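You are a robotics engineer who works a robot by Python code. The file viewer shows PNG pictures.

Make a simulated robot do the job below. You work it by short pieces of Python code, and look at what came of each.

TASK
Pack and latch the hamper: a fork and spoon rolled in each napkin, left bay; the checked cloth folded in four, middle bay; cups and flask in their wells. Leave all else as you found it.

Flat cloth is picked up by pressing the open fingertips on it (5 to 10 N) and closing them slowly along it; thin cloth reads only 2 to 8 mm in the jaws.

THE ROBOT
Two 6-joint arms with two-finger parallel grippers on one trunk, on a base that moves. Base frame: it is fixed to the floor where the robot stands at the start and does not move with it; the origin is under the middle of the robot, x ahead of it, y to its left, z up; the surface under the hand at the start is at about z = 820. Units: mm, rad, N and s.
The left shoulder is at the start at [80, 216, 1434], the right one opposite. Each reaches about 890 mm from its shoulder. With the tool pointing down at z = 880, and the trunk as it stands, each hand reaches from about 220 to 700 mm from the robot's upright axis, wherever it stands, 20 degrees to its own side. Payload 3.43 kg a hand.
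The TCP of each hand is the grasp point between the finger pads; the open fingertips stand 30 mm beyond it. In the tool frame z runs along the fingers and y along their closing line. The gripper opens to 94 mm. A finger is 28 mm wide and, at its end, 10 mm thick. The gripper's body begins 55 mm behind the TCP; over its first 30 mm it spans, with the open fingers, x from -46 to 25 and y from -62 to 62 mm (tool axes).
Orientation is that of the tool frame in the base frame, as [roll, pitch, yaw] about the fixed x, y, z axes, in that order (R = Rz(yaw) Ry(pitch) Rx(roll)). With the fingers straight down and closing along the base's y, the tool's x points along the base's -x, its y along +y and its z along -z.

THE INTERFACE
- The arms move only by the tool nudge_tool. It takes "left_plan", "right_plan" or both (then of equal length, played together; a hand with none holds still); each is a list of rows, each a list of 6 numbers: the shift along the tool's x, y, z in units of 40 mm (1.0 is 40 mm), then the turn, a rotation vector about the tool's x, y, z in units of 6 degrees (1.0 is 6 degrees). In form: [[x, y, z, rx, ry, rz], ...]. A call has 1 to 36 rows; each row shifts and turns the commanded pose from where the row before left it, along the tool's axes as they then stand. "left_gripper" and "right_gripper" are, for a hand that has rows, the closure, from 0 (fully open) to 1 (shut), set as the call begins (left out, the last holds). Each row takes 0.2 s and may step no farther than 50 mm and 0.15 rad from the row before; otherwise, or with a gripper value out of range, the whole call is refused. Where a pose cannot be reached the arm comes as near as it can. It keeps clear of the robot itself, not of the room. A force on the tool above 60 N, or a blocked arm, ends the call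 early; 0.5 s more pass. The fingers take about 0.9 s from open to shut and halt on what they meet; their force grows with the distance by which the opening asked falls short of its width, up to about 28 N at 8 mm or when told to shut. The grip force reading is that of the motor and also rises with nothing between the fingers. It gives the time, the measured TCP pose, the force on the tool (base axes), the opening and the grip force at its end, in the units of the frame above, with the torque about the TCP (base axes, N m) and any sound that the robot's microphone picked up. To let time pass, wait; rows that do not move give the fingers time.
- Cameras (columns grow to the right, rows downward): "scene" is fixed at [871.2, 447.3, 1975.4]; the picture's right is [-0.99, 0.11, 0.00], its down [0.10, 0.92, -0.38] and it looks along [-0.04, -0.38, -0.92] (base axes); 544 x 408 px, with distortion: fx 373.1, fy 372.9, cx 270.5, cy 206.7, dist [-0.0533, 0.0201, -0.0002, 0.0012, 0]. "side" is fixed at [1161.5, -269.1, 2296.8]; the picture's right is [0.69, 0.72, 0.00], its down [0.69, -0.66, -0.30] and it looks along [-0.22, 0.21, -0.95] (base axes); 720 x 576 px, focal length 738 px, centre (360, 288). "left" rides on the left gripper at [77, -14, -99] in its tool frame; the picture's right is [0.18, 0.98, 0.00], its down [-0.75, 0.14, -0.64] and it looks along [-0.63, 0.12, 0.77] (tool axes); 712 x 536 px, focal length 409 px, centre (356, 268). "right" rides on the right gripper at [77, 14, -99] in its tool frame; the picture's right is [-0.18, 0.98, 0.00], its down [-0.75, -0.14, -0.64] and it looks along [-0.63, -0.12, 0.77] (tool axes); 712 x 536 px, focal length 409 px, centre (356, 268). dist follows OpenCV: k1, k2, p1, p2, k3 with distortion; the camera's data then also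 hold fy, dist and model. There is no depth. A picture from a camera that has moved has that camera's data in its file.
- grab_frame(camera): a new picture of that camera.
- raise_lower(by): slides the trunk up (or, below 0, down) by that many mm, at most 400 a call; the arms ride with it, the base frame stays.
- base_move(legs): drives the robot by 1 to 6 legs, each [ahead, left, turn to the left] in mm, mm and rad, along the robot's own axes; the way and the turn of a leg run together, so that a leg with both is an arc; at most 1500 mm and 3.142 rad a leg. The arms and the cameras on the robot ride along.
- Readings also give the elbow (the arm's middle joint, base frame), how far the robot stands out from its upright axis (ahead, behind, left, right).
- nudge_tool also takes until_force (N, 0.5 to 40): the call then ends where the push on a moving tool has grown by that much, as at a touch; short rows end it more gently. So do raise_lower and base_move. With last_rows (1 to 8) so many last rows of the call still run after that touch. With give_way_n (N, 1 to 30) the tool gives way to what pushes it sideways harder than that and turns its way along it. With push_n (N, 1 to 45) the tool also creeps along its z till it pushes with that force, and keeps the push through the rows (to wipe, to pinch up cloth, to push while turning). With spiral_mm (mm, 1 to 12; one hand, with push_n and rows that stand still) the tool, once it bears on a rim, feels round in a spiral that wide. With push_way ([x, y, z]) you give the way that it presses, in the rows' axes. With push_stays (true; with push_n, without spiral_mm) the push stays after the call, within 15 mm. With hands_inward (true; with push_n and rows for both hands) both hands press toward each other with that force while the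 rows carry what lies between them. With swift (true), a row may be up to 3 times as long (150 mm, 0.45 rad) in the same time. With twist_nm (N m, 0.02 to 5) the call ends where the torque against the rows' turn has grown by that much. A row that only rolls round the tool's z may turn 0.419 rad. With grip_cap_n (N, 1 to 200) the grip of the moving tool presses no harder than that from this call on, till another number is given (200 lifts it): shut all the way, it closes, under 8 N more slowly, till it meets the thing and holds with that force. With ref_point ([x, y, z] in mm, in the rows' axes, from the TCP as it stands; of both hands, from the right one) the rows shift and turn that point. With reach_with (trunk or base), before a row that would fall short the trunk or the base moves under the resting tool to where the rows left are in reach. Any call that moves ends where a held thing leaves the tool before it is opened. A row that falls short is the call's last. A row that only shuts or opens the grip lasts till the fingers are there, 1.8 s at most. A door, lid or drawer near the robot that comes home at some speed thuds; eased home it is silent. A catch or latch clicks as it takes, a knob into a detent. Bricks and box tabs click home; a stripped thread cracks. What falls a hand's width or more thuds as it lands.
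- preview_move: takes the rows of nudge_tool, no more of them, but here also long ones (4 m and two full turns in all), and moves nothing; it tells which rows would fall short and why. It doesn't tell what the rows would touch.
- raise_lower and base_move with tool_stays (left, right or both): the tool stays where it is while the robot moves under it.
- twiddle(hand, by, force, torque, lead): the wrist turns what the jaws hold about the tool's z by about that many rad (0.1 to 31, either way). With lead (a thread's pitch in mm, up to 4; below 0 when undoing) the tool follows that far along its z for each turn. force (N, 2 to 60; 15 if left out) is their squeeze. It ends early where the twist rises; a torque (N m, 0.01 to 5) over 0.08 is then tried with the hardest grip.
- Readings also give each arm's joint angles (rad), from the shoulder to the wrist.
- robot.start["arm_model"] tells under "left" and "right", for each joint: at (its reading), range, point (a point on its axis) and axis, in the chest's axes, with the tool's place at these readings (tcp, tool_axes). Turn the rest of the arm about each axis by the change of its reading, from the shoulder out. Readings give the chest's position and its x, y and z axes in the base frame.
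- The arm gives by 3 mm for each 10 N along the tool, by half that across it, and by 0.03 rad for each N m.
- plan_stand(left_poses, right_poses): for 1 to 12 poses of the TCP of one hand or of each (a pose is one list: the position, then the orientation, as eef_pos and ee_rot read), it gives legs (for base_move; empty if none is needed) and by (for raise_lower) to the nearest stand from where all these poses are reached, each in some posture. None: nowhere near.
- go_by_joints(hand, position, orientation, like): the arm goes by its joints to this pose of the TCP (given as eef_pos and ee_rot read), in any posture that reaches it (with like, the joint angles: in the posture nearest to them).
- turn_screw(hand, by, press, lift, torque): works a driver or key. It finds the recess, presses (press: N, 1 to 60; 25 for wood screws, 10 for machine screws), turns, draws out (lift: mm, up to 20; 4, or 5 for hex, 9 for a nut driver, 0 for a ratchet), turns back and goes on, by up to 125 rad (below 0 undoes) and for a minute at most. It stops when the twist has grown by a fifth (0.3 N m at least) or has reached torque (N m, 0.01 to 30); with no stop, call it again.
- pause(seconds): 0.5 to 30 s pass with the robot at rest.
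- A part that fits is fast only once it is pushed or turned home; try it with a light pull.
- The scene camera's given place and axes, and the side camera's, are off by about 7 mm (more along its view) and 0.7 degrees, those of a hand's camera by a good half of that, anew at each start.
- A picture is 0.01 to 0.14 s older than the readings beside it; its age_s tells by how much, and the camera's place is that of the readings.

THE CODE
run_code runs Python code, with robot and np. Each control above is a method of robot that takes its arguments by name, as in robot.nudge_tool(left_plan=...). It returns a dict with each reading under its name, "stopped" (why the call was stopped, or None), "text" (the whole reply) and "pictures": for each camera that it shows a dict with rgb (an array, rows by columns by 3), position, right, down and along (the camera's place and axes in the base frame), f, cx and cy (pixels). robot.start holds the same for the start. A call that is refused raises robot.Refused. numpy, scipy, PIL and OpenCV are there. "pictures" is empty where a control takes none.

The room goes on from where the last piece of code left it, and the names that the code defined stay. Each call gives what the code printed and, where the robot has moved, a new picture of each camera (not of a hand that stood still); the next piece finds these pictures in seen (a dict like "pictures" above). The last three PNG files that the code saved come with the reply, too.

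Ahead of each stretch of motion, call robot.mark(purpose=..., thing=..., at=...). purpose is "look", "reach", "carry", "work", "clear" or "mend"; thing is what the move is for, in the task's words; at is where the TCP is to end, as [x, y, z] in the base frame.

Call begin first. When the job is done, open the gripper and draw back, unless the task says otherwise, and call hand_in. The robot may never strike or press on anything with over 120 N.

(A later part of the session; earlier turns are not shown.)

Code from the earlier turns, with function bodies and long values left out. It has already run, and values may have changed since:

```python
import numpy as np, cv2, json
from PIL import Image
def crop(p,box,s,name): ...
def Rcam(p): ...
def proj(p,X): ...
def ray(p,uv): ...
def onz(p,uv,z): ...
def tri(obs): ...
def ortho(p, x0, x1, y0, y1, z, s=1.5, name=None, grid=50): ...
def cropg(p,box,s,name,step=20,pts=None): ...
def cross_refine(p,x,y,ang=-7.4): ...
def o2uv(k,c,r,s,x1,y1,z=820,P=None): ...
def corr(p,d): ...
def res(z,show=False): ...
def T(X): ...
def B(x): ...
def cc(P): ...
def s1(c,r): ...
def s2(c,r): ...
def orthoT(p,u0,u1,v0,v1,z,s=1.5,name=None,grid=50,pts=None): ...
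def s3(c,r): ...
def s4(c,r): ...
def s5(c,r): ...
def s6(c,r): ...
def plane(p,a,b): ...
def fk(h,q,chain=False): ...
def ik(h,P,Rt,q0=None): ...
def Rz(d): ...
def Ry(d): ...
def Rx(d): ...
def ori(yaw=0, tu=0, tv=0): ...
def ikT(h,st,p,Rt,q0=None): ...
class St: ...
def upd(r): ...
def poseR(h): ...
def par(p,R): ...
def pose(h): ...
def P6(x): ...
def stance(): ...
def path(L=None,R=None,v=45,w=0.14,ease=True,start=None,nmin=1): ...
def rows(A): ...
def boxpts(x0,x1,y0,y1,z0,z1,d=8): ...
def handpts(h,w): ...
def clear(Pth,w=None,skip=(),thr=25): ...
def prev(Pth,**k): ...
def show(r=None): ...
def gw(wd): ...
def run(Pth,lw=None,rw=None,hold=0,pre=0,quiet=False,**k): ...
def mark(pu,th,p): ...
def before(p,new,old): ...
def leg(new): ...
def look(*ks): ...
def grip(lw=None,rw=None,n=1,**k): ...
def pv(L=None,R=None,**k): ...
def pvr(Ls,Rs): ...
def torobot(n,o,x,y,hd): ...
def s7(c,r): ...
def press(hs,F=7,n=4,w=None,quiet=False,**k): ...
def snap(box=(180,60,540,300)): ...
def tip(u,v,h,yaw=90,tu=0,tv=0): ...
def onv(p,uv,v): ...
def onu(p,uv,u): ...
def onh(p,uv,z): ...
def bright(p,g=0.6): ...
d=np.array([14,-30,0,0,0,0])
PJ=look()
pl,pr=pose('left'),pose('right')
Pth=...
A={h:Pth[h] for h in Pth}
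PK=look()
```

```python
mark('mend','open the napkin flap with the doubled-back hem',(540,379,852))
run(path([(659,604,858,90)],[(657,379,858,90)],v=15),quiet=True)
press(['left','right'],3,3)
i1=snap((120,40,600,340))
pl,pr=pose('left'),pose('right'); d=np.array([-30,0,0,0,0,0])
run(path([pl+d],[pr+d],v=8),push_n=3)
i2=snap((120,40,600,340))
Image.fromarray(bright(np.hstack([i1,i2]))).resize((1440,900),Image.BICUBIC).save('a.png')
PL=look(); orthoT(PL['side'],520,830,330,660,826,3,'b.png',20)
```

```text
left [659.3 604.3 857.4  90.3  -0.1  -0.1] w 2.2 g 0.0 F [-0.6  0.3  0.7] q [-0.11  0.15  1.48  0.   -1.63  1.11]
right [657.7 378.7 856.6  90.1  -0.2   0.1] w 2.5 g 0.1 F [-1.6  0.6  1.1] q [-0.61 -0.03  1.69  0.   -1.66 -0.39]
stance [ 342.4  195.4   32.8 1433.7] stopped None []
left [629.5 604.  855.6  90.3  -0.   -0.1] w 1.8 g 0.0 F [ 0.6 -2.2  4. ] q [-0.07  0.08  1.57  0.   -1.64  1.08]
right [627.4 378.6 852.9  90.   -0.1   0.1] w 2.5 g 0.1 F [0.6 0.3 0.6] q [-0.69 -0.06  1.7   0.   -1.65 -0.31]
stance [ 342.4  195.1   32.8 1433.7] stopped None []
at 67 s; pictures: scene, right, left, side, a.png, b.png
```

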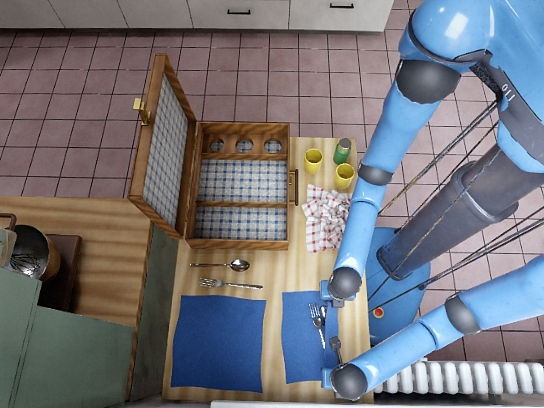

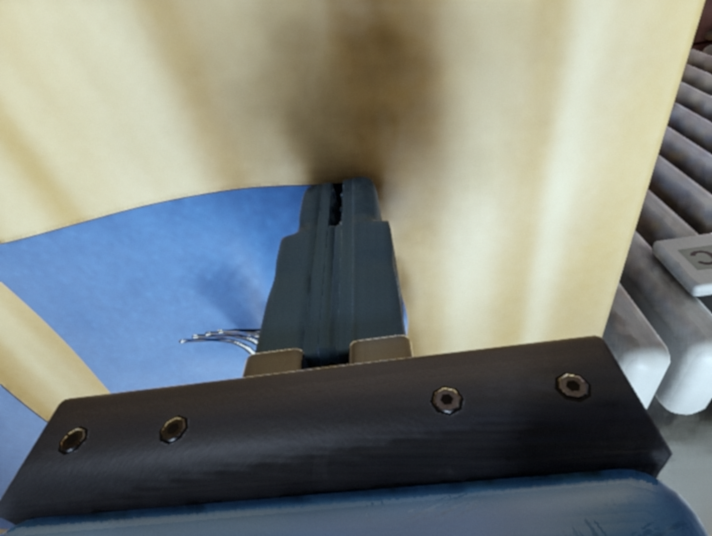

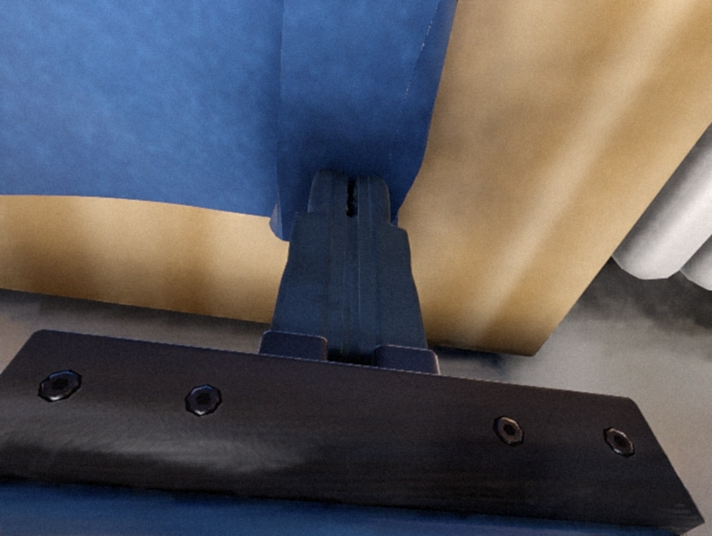

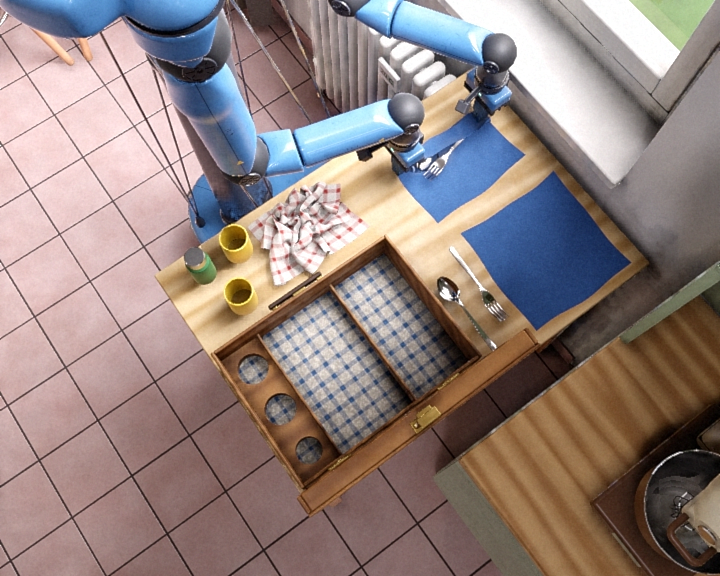

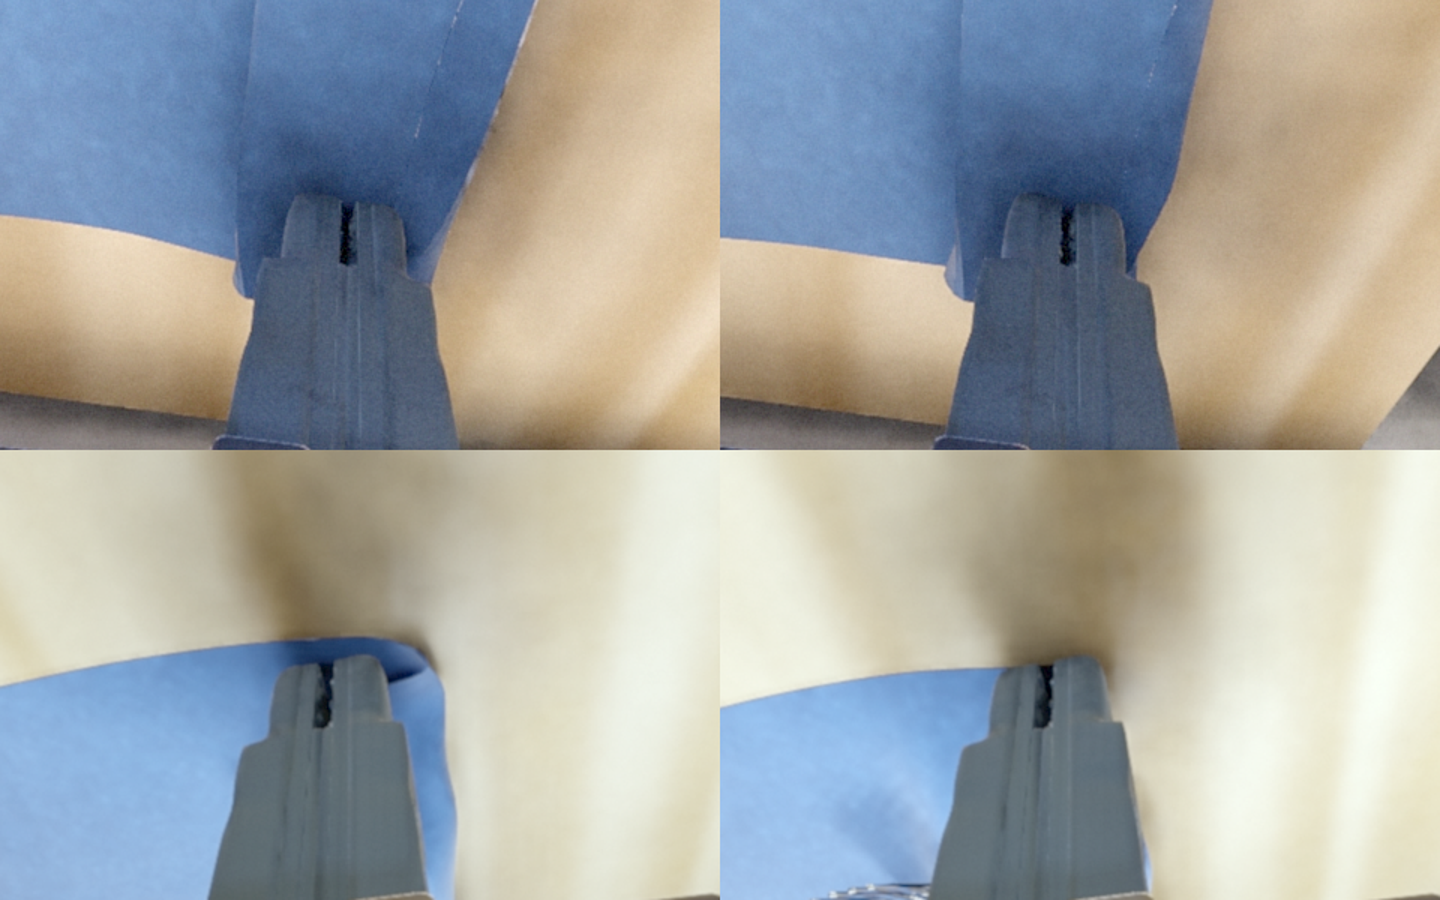

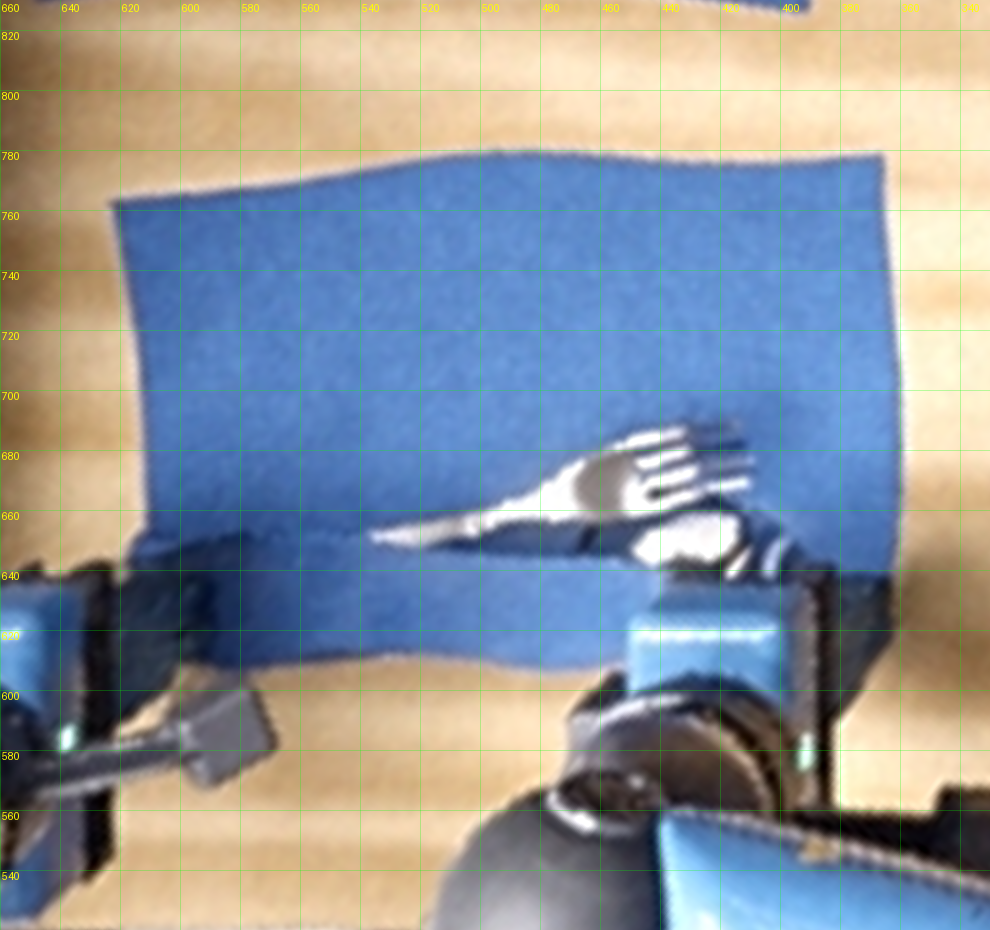

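```python
pr=pose('right')
run(path(R=[pr+np.array([-45,0,0,0,0,0])],v=10),push_n=4)
PL=look(); orthoT(PL['side'],500,830,330,660,826,3,'b.png',20)
```

```text
left [629.  604.  855.6  90.3  -0.   -0.1] w 2.2 g 0.1 F [ 0.5 -2.2  3.8] q [-0.07  0.08  1.57  0.   -1.64  1.07]
right [581.7 379.3 852.1  90.1   0.    0.2] w 2.5 g 0.0 F [ 1.2 -0.4  4.4] q [-0.83 -0.08  1.73  0.   -1.64 -0.17]
stance [ 342.2  195.    32.8 1433.7] stopped None []
at 69 s; pictures: scene, right, side, b.png
```

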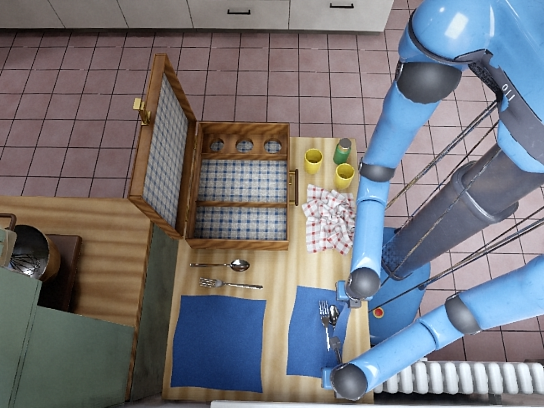

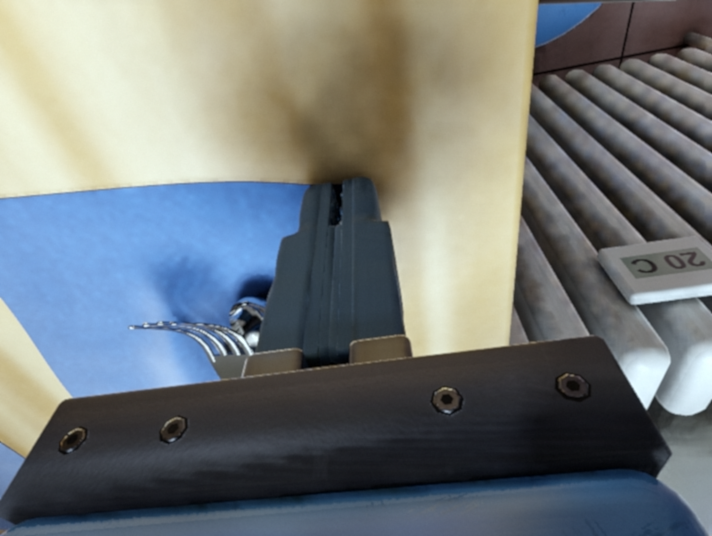

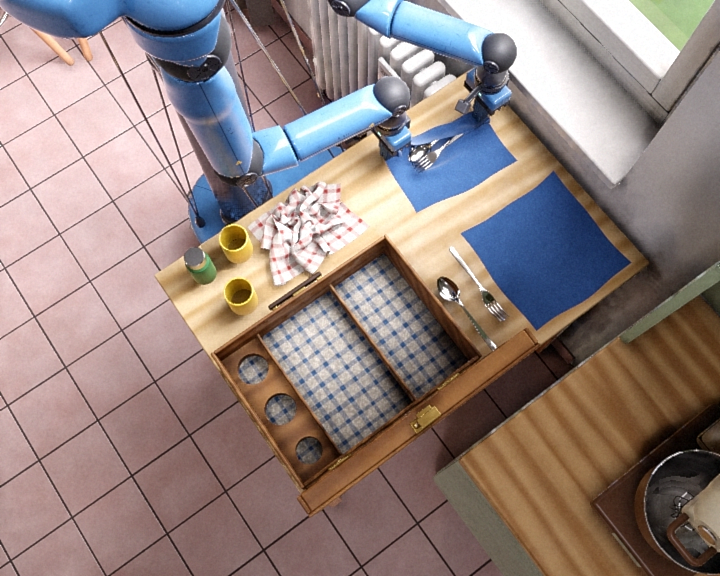

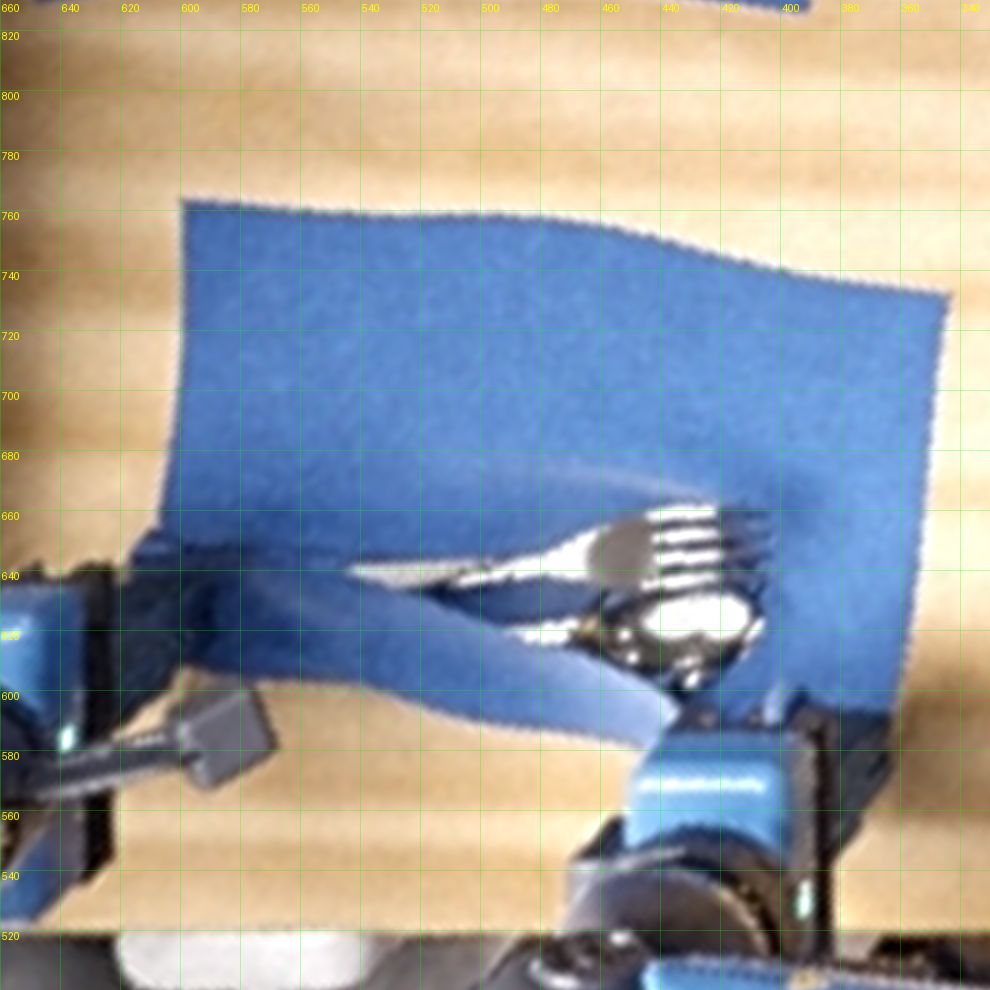

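```python
mark('mend','take the cutlery off the rumpled napkin',(645,500,905))
pl,pr=pose('left'),pose('right')
Pth=path([(pl[0]-3,pl[1]-2,878,90),(560,585,915,90),(505,575,935,90),(490,572,938,90)],[(pr[0],pr[1],880,90),(590,395,897,90),(622,455,903,90),(641,500,905,90)],v=40)
prev(Pth,thr=12)
run(Pth)
PM=look(); orthoT(PM['side'],500,830,330,660,826,3,'a.png',20); orthoT(PM['scene'],500,830,330,660,826,3,'b.png',20)
```

```text
rows 7 | every row is in reach
clear {('left', 'finger', 'table'): (5, 0), ('left', 'body', 'sill'): (9, 0), ('right', 'finger', 'table'): (2, 0), 'hands': (18, 5)}
left [489.7 572.9 936.8  89.8   0.   -0.1] w 2.2 g 0.1 F [-0.7 -0.5 -0.8] q [ 0.09 -0.28  2.17  0.   -1.9   0.91]
right [641.9 499.9 903.8  90.1   0.2  -0.2] w 2.5 g 0.2 F [-0.8 -1.  -1.5] q [-0.74  0.29  1.44 -0.   -1.73 -0.26]
stance [ 342.3  195.5   32.8 1433.7] stopped None []
at 71 s; pictures: scene, right, left, side, a.png, b.png
```

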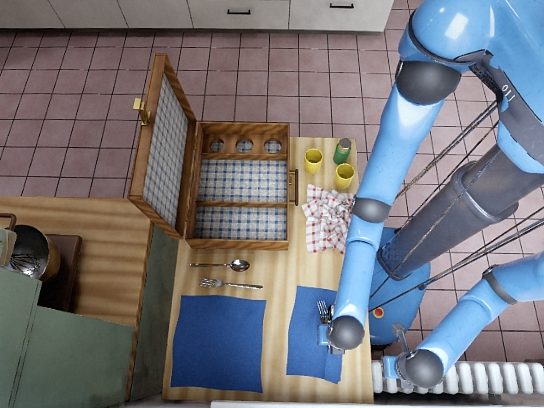

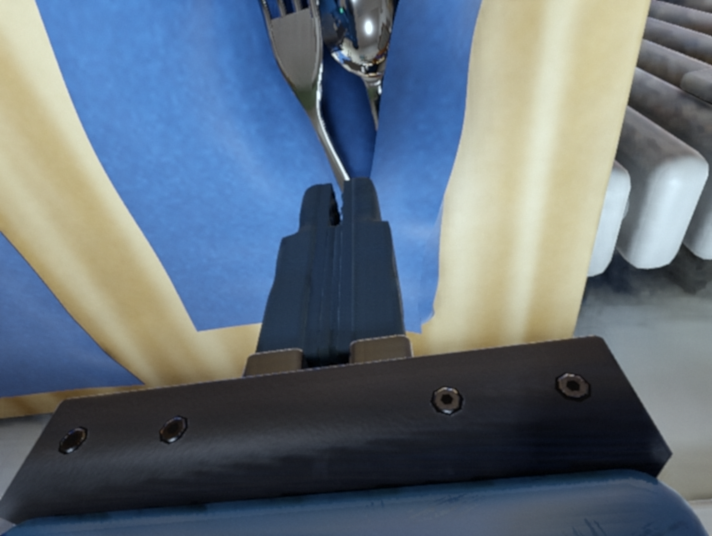

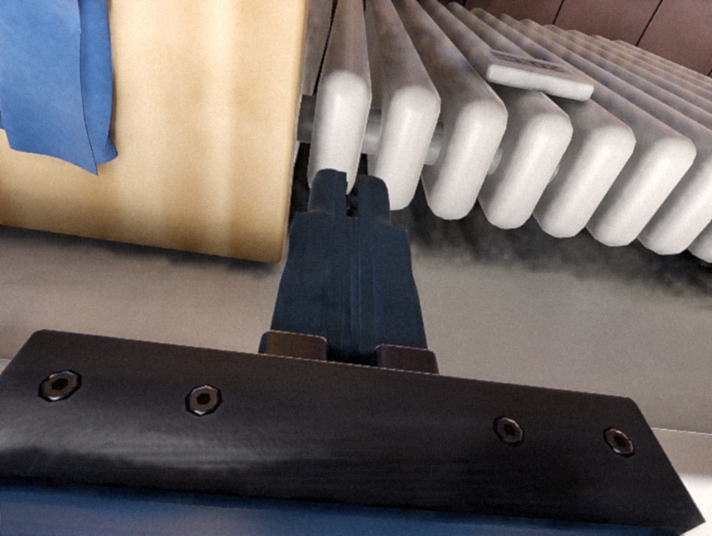

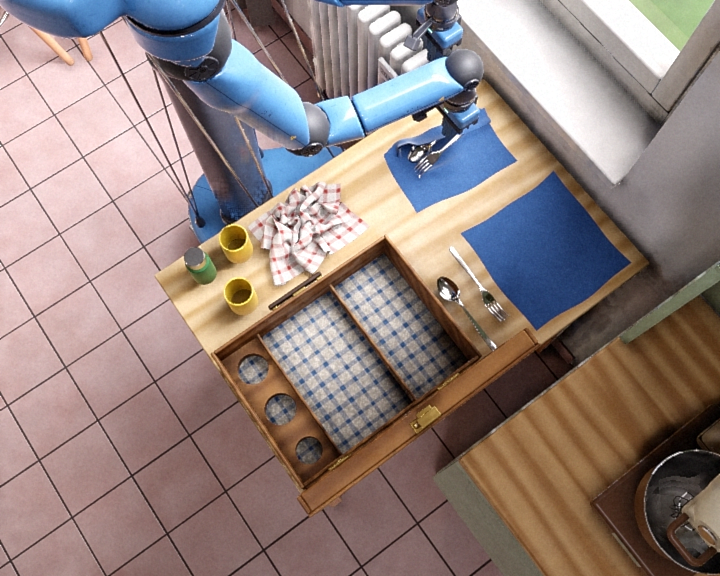

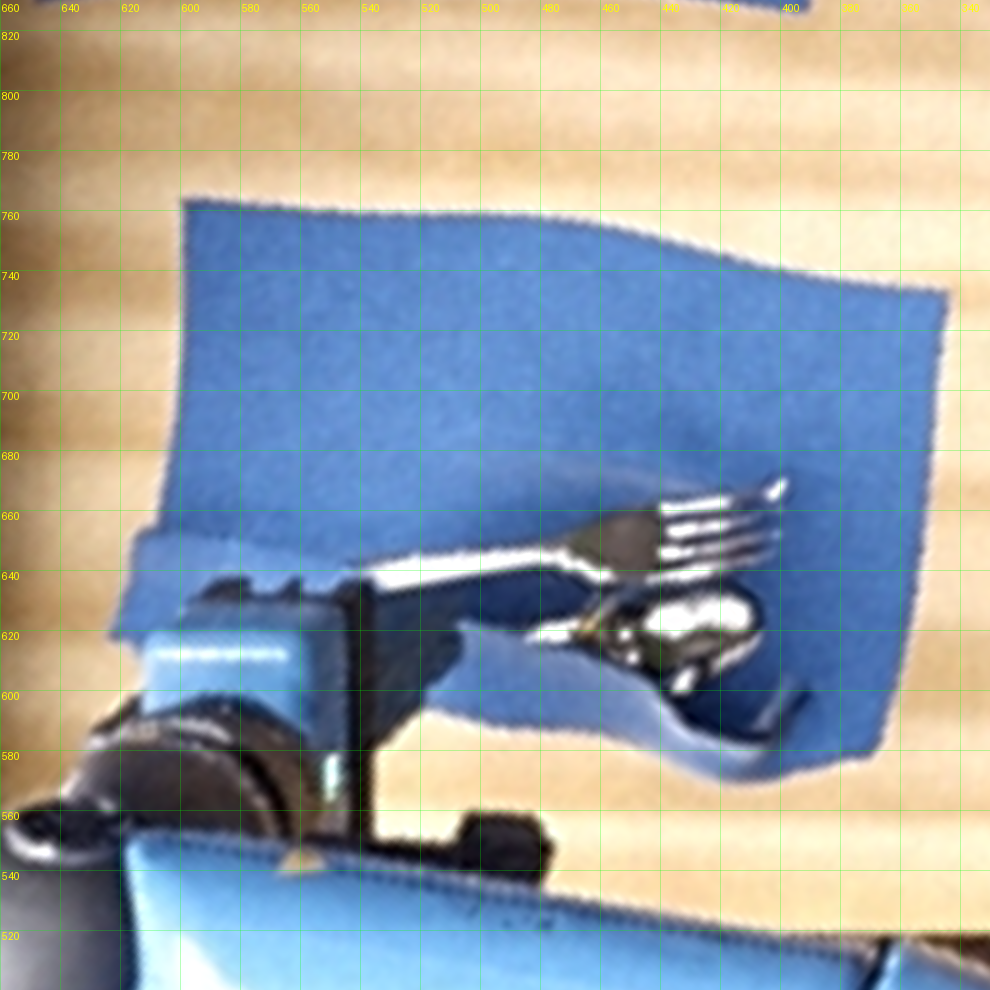

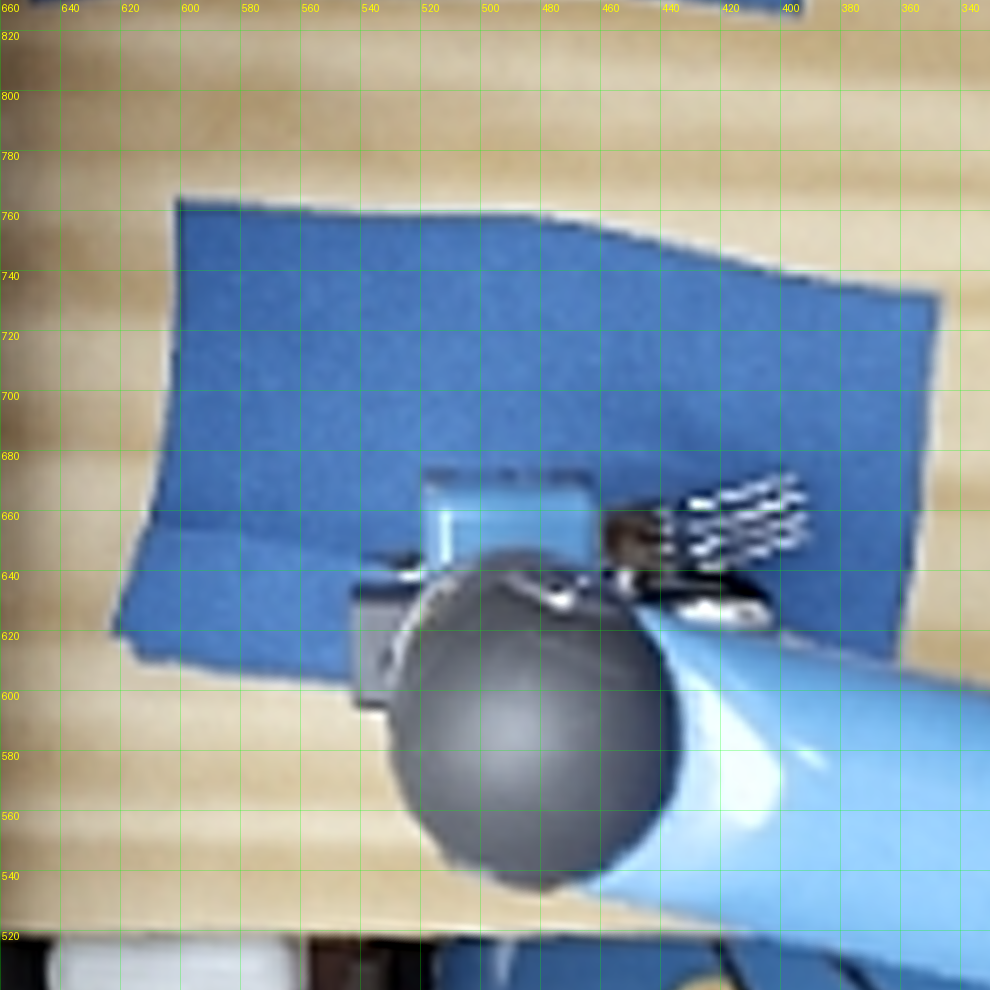

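```python
orthoT(PM['right'],560,720,420,620,833,5,'a.png',10)
cropg(bright(PM['left']),(0,0,240,240),3.5,'b.png')
```

```text
at 71 s; pictures: a.png, b.png
```

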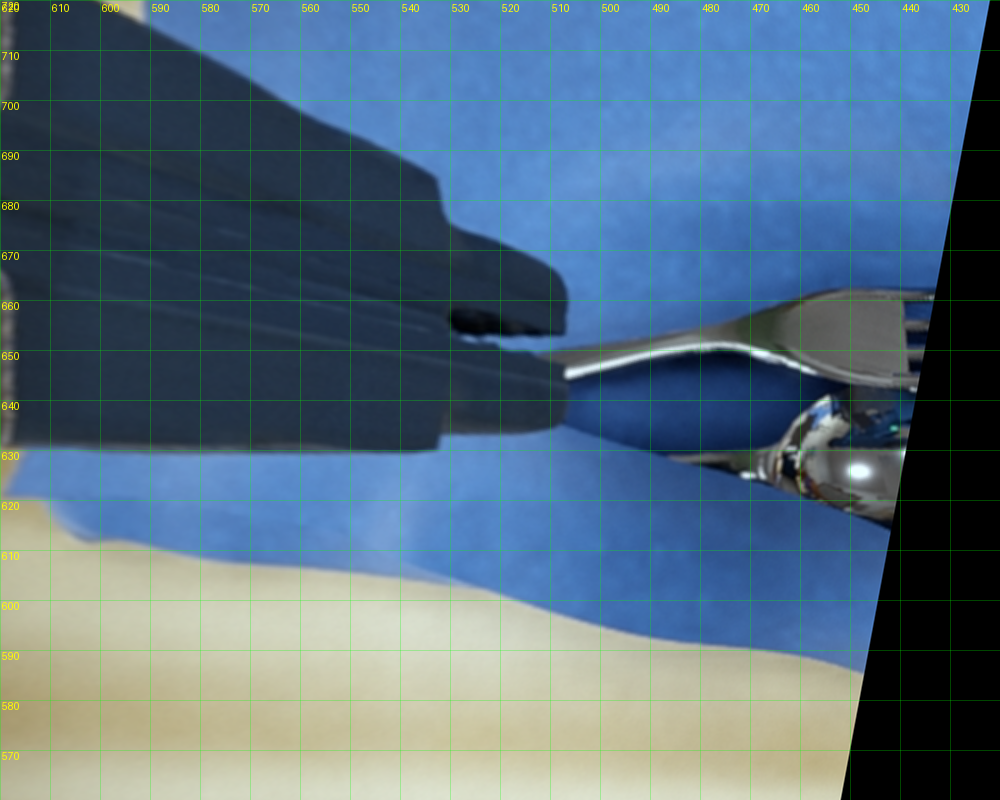

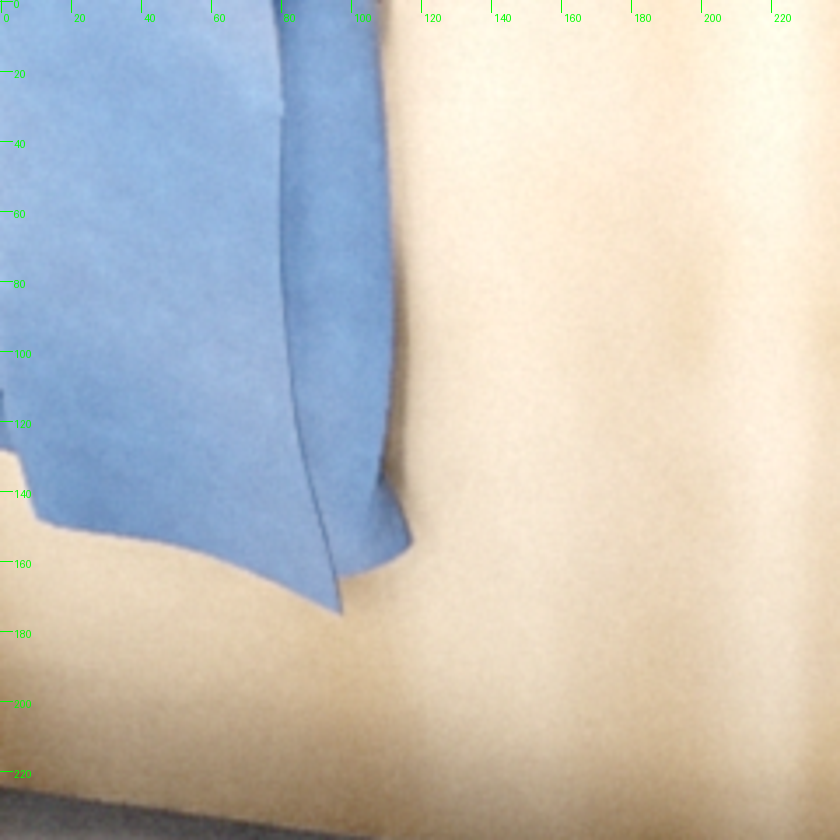

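```python
mark('mend','take the fork off the rumpled napkin',(646,492,857))
run(path(R=[(646.5,492,880,97),(646.5,492,857,97)],v=25),rw=15,quiet=True)
i1=look('right')['right']['rgb']
grip(rw=0)
Image.fromarray(i1).save('a.png')
```

```text
left [489.8 572.9 936.7  89.8   0.   -0.1] w 2.2 g 0.0 F [-0.7 -0.3 -0.8] q [ 0.09 -0.28  2.17  0.   -1.9   0.91]
right [646.2 491.8 857.   96.7  -0.2  -0.2] w 6.1 g 27.8 F [-1.2 -0.6  1.6] q [-0.73  0.27  1.31  0.   -1.59 -0.39]
stance [ 342.3  195.5   32.8 1433.7] stopped None []
at 73 s; pictures: scene, right, side, a.png
```

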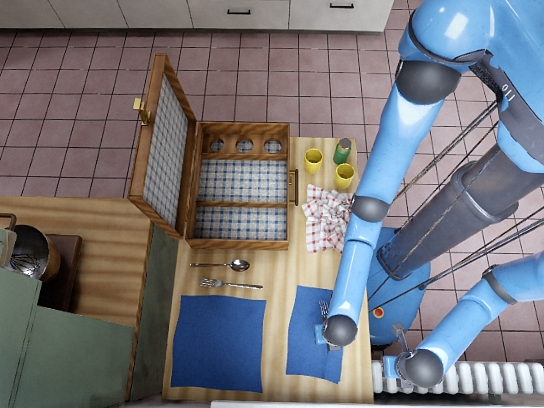

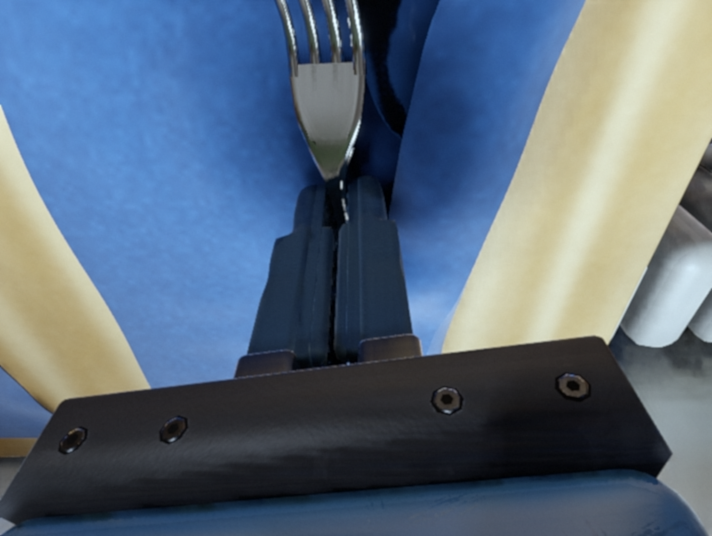

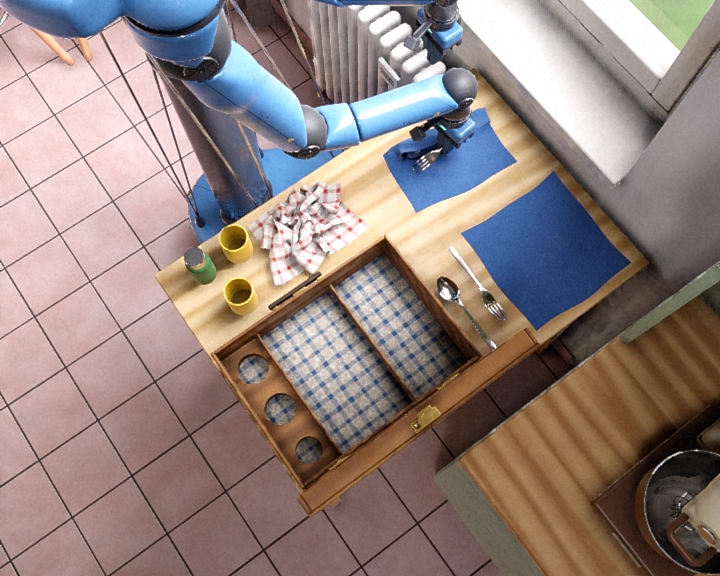

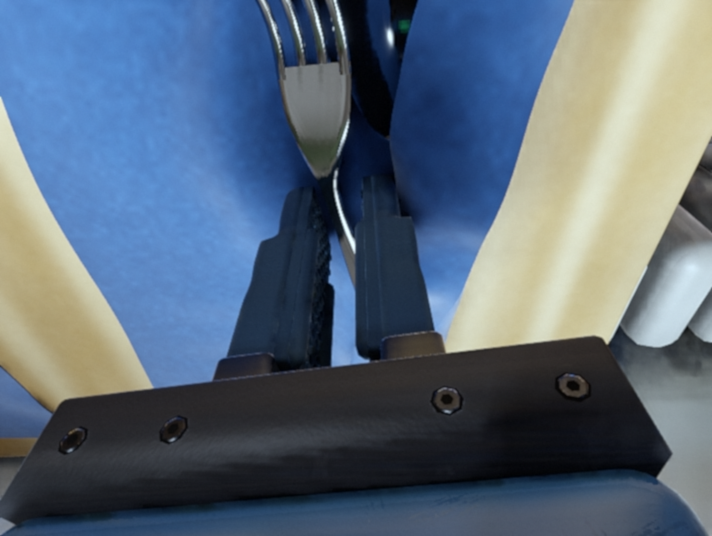

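```python
mark('mend','set the fork aside',(862,488,858))
Pth=path(R=[(662,490,866,95),(690,489,880,92),(780,488,888,90),(855,488,878,90),(862,488,858,90)],v=42); prev(Pth,thr=5)
run(Pth,quiet=True)
grip(rw=17)
mark('mend','take the spoon off the rumpled napkin',(650,482,885))
run(path(R=[(858,488,885,90),(760,485,897,90),(660,482,893,90)],v=45))
PN=look(); orthoT(PN['right'],560,720,410,610,833,5,'a.png',10); orthoT(PN['side'],540,920,330,660,828,2.6,'b.png',20)
```

```text
rows 7 | every row is in reach
clear {}
left [489.7 572.8 936.7  89.8   0.   -0.1] w 2.2 g 0.0 F [-1.1 -0.  -0.6] q [ 0.09 -0.28  2.17  0.   -1.9   0.91]
right [861.8 487.7 857.8  89.9   0.1   0.4] w 17.3 g 0.0 F [-2.4  0.3  2. ] q [-0.34  0.61  0.77  0.   -1.38 -0.66]
stance [ 342.2  195.4   32.8 1433.7] stopped None []
left [490.1 573.  936.6  89.8   0.   -0.1] w 2.2 g 0.1 F [-0.7  0.  -0.5] q [ 0.09 -0.28  2.17  0.   -1.9   0.91]
right [659.9 481.4 892.8  90.4   0.1  -0.1] w 17.3 g 0.2 F [-0.2 -0.1  1. ] q [-0.7   0.25  1.46 -0.   -1.71 -0.31]
stance [ 342.6  195.6   32.8 1433.7] stopped None []
at 77 s; pictures: scene, right, side, a.png, b.png
```

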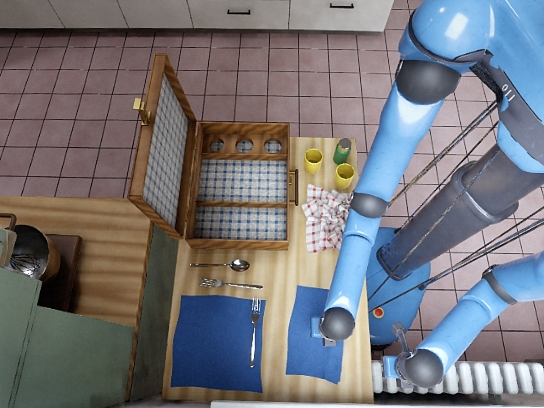

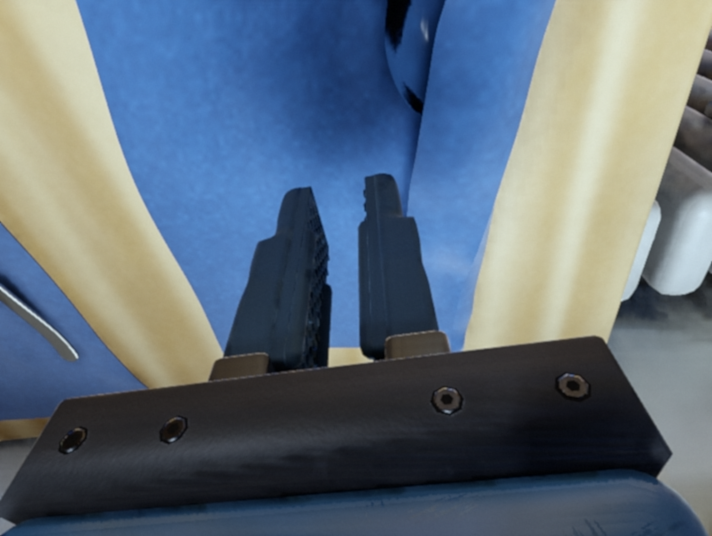

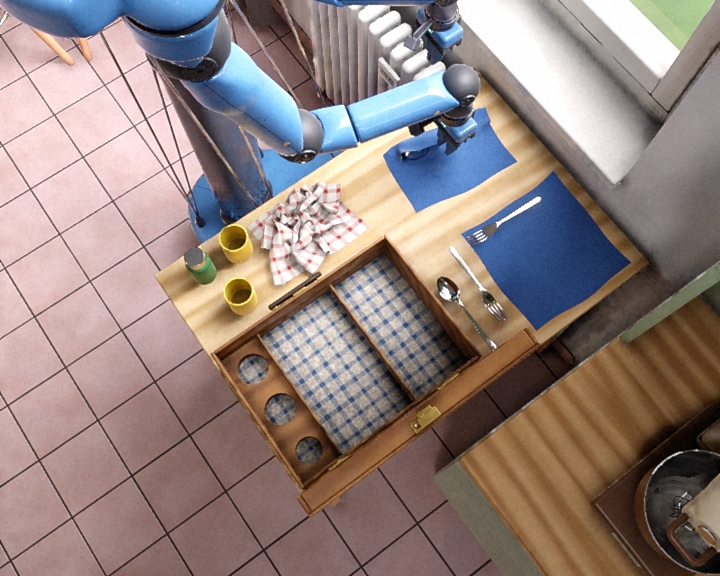

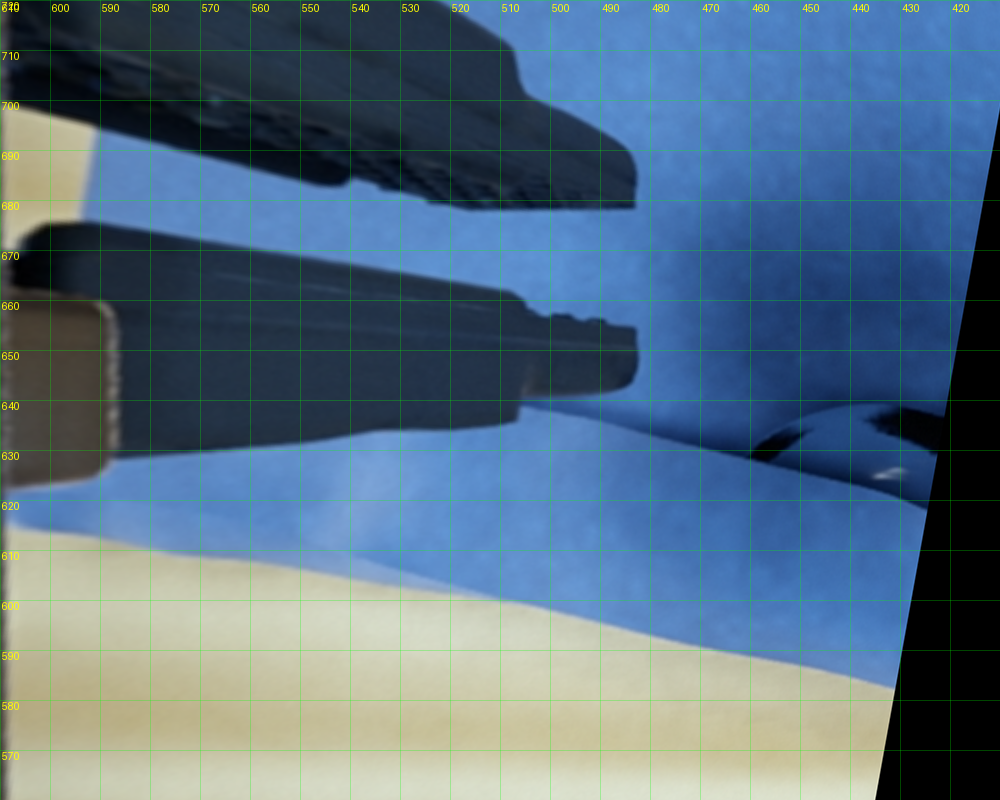

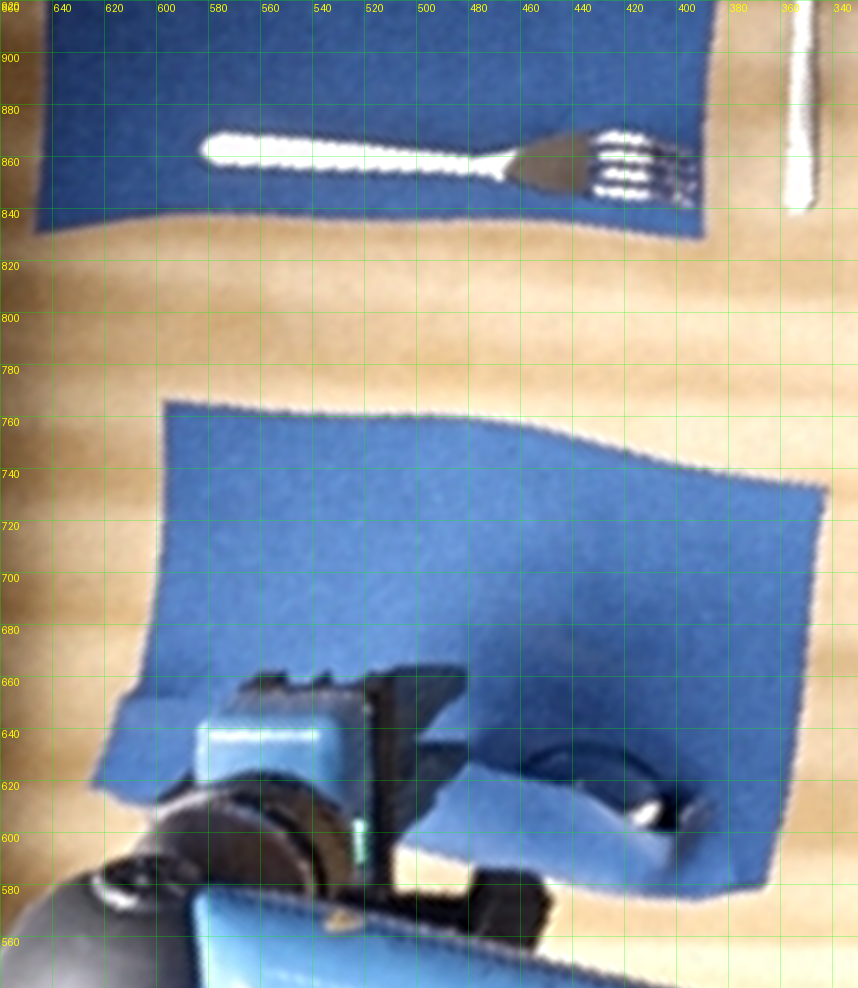

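```python
run(path(R=[(662,484,872,90),(655,484,868.5,90),(621,484,868.5,90)],v=16),rw=36)
PN=look('right','side'); orthoT(PN['right'],560,700,400,580,835,5,'a.png',10)
```

```text
left [489.8 572.9 936.6  89.8   0.   -0.1] w 2.2 g 0.1 F [-0.8 -0.1 -0.7] q [ 0.09 -0.28  2.17  0.   -1.9   0.91]
right [621.2 484.4 868.6  89.9   0.1  -0.2] w 36.4 g 0.1 F [0.5 0.6 0.3] q [-0.78  0.23  1.41 -0.   -1.64 -0.22]
stance [ 342.2  195.6   32.8 1433.6] stopped None []
at 79 s; pictures: scene, right, side, a.png
```

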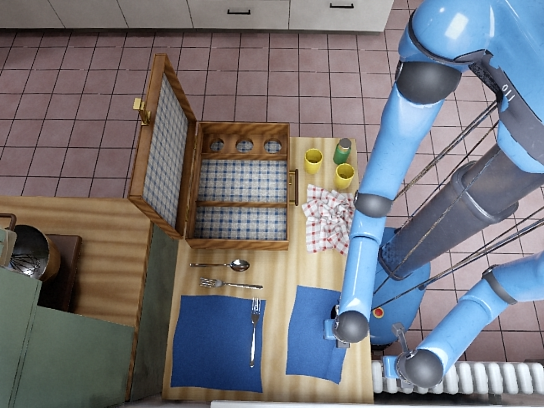

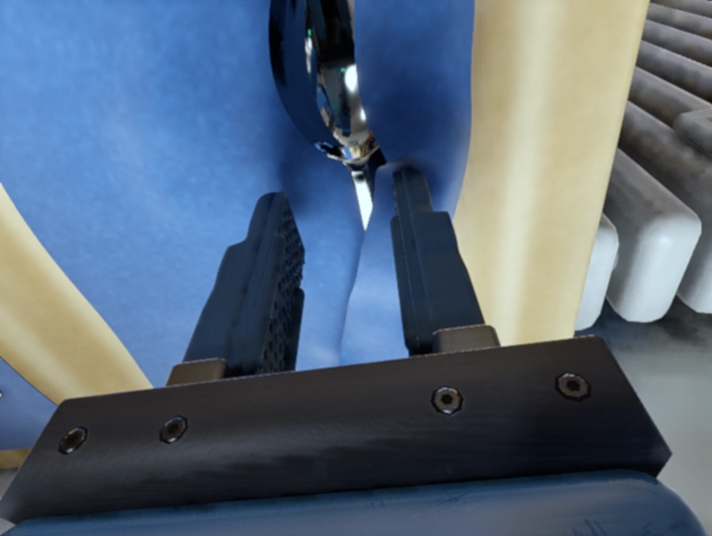

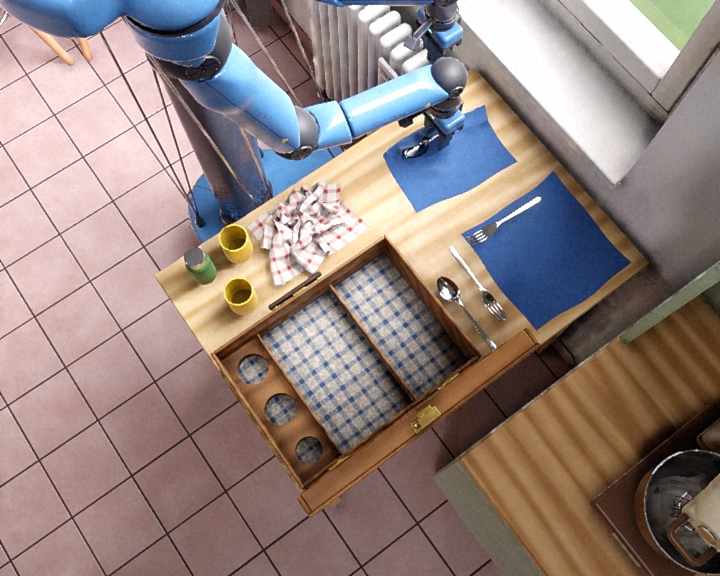

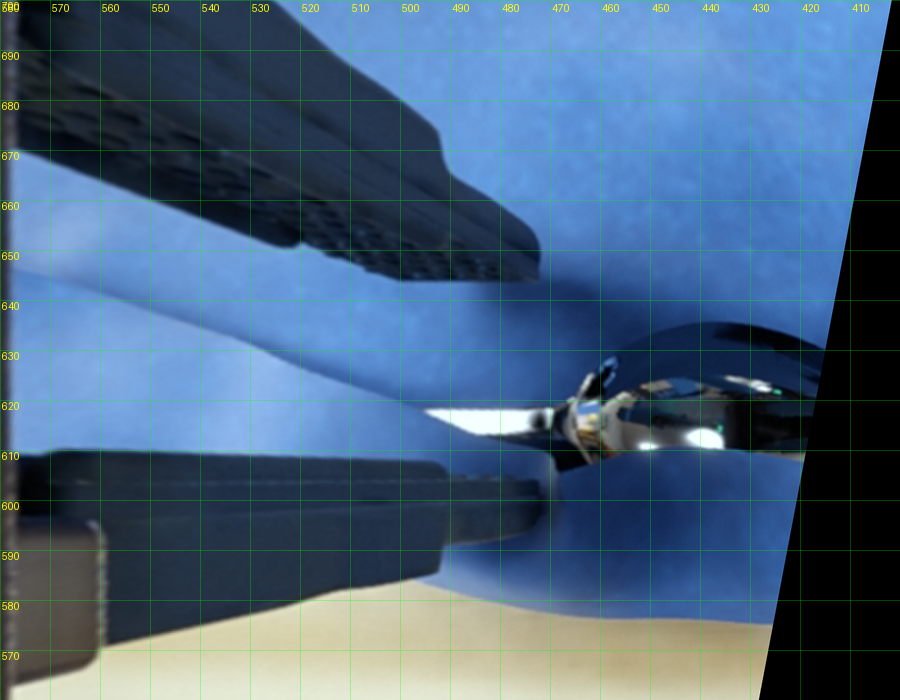

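```python
run(path(R=[(611,484,867,90),(610,484,859,90)],v=8,ease=False),quiet=True)
grip(rw=0)
run(path(R=[(622,484,868,90),(645,484,880,90)],v=20))
```

```text
left [489.7 572.8 936.7  89.8   0.   -0.1] w 2.2 g 0.1 F [-0.7 -0.2 -0.7] q [ 0.09 -0.28  2.17  0.   -1.9   0.91]
right [610.  483.8 859.3  90.   -0.2   0.2] w 5.8 g 27.5 F [-1.  -0.6  1.2] q [-0.8   0.22  1.39  0.   -1.61 -0.2 ]
stance [ 342.3  195.5   32.8 1433.6] stopped None []
left [489.8 572.9 936.7  89.8   0.   -0.1] w 2.2 g 0.0 F [-0.8 -0.1 -0.6] q [ 0.09 -0.28  2.17  0.   -1.9   0.91]
right [644.7 484.6 879.9  90.   -0.2   0.2] w 5.8 g 27.9 F [-2.4 -0.  -0.4] q [-0.73  0.24  1.43  0.   -1.67 -0.27]
stance [ 342.3  195.5   32.8 1433.7] stopped None []
at 82 s; pictures: scene, right, side
```

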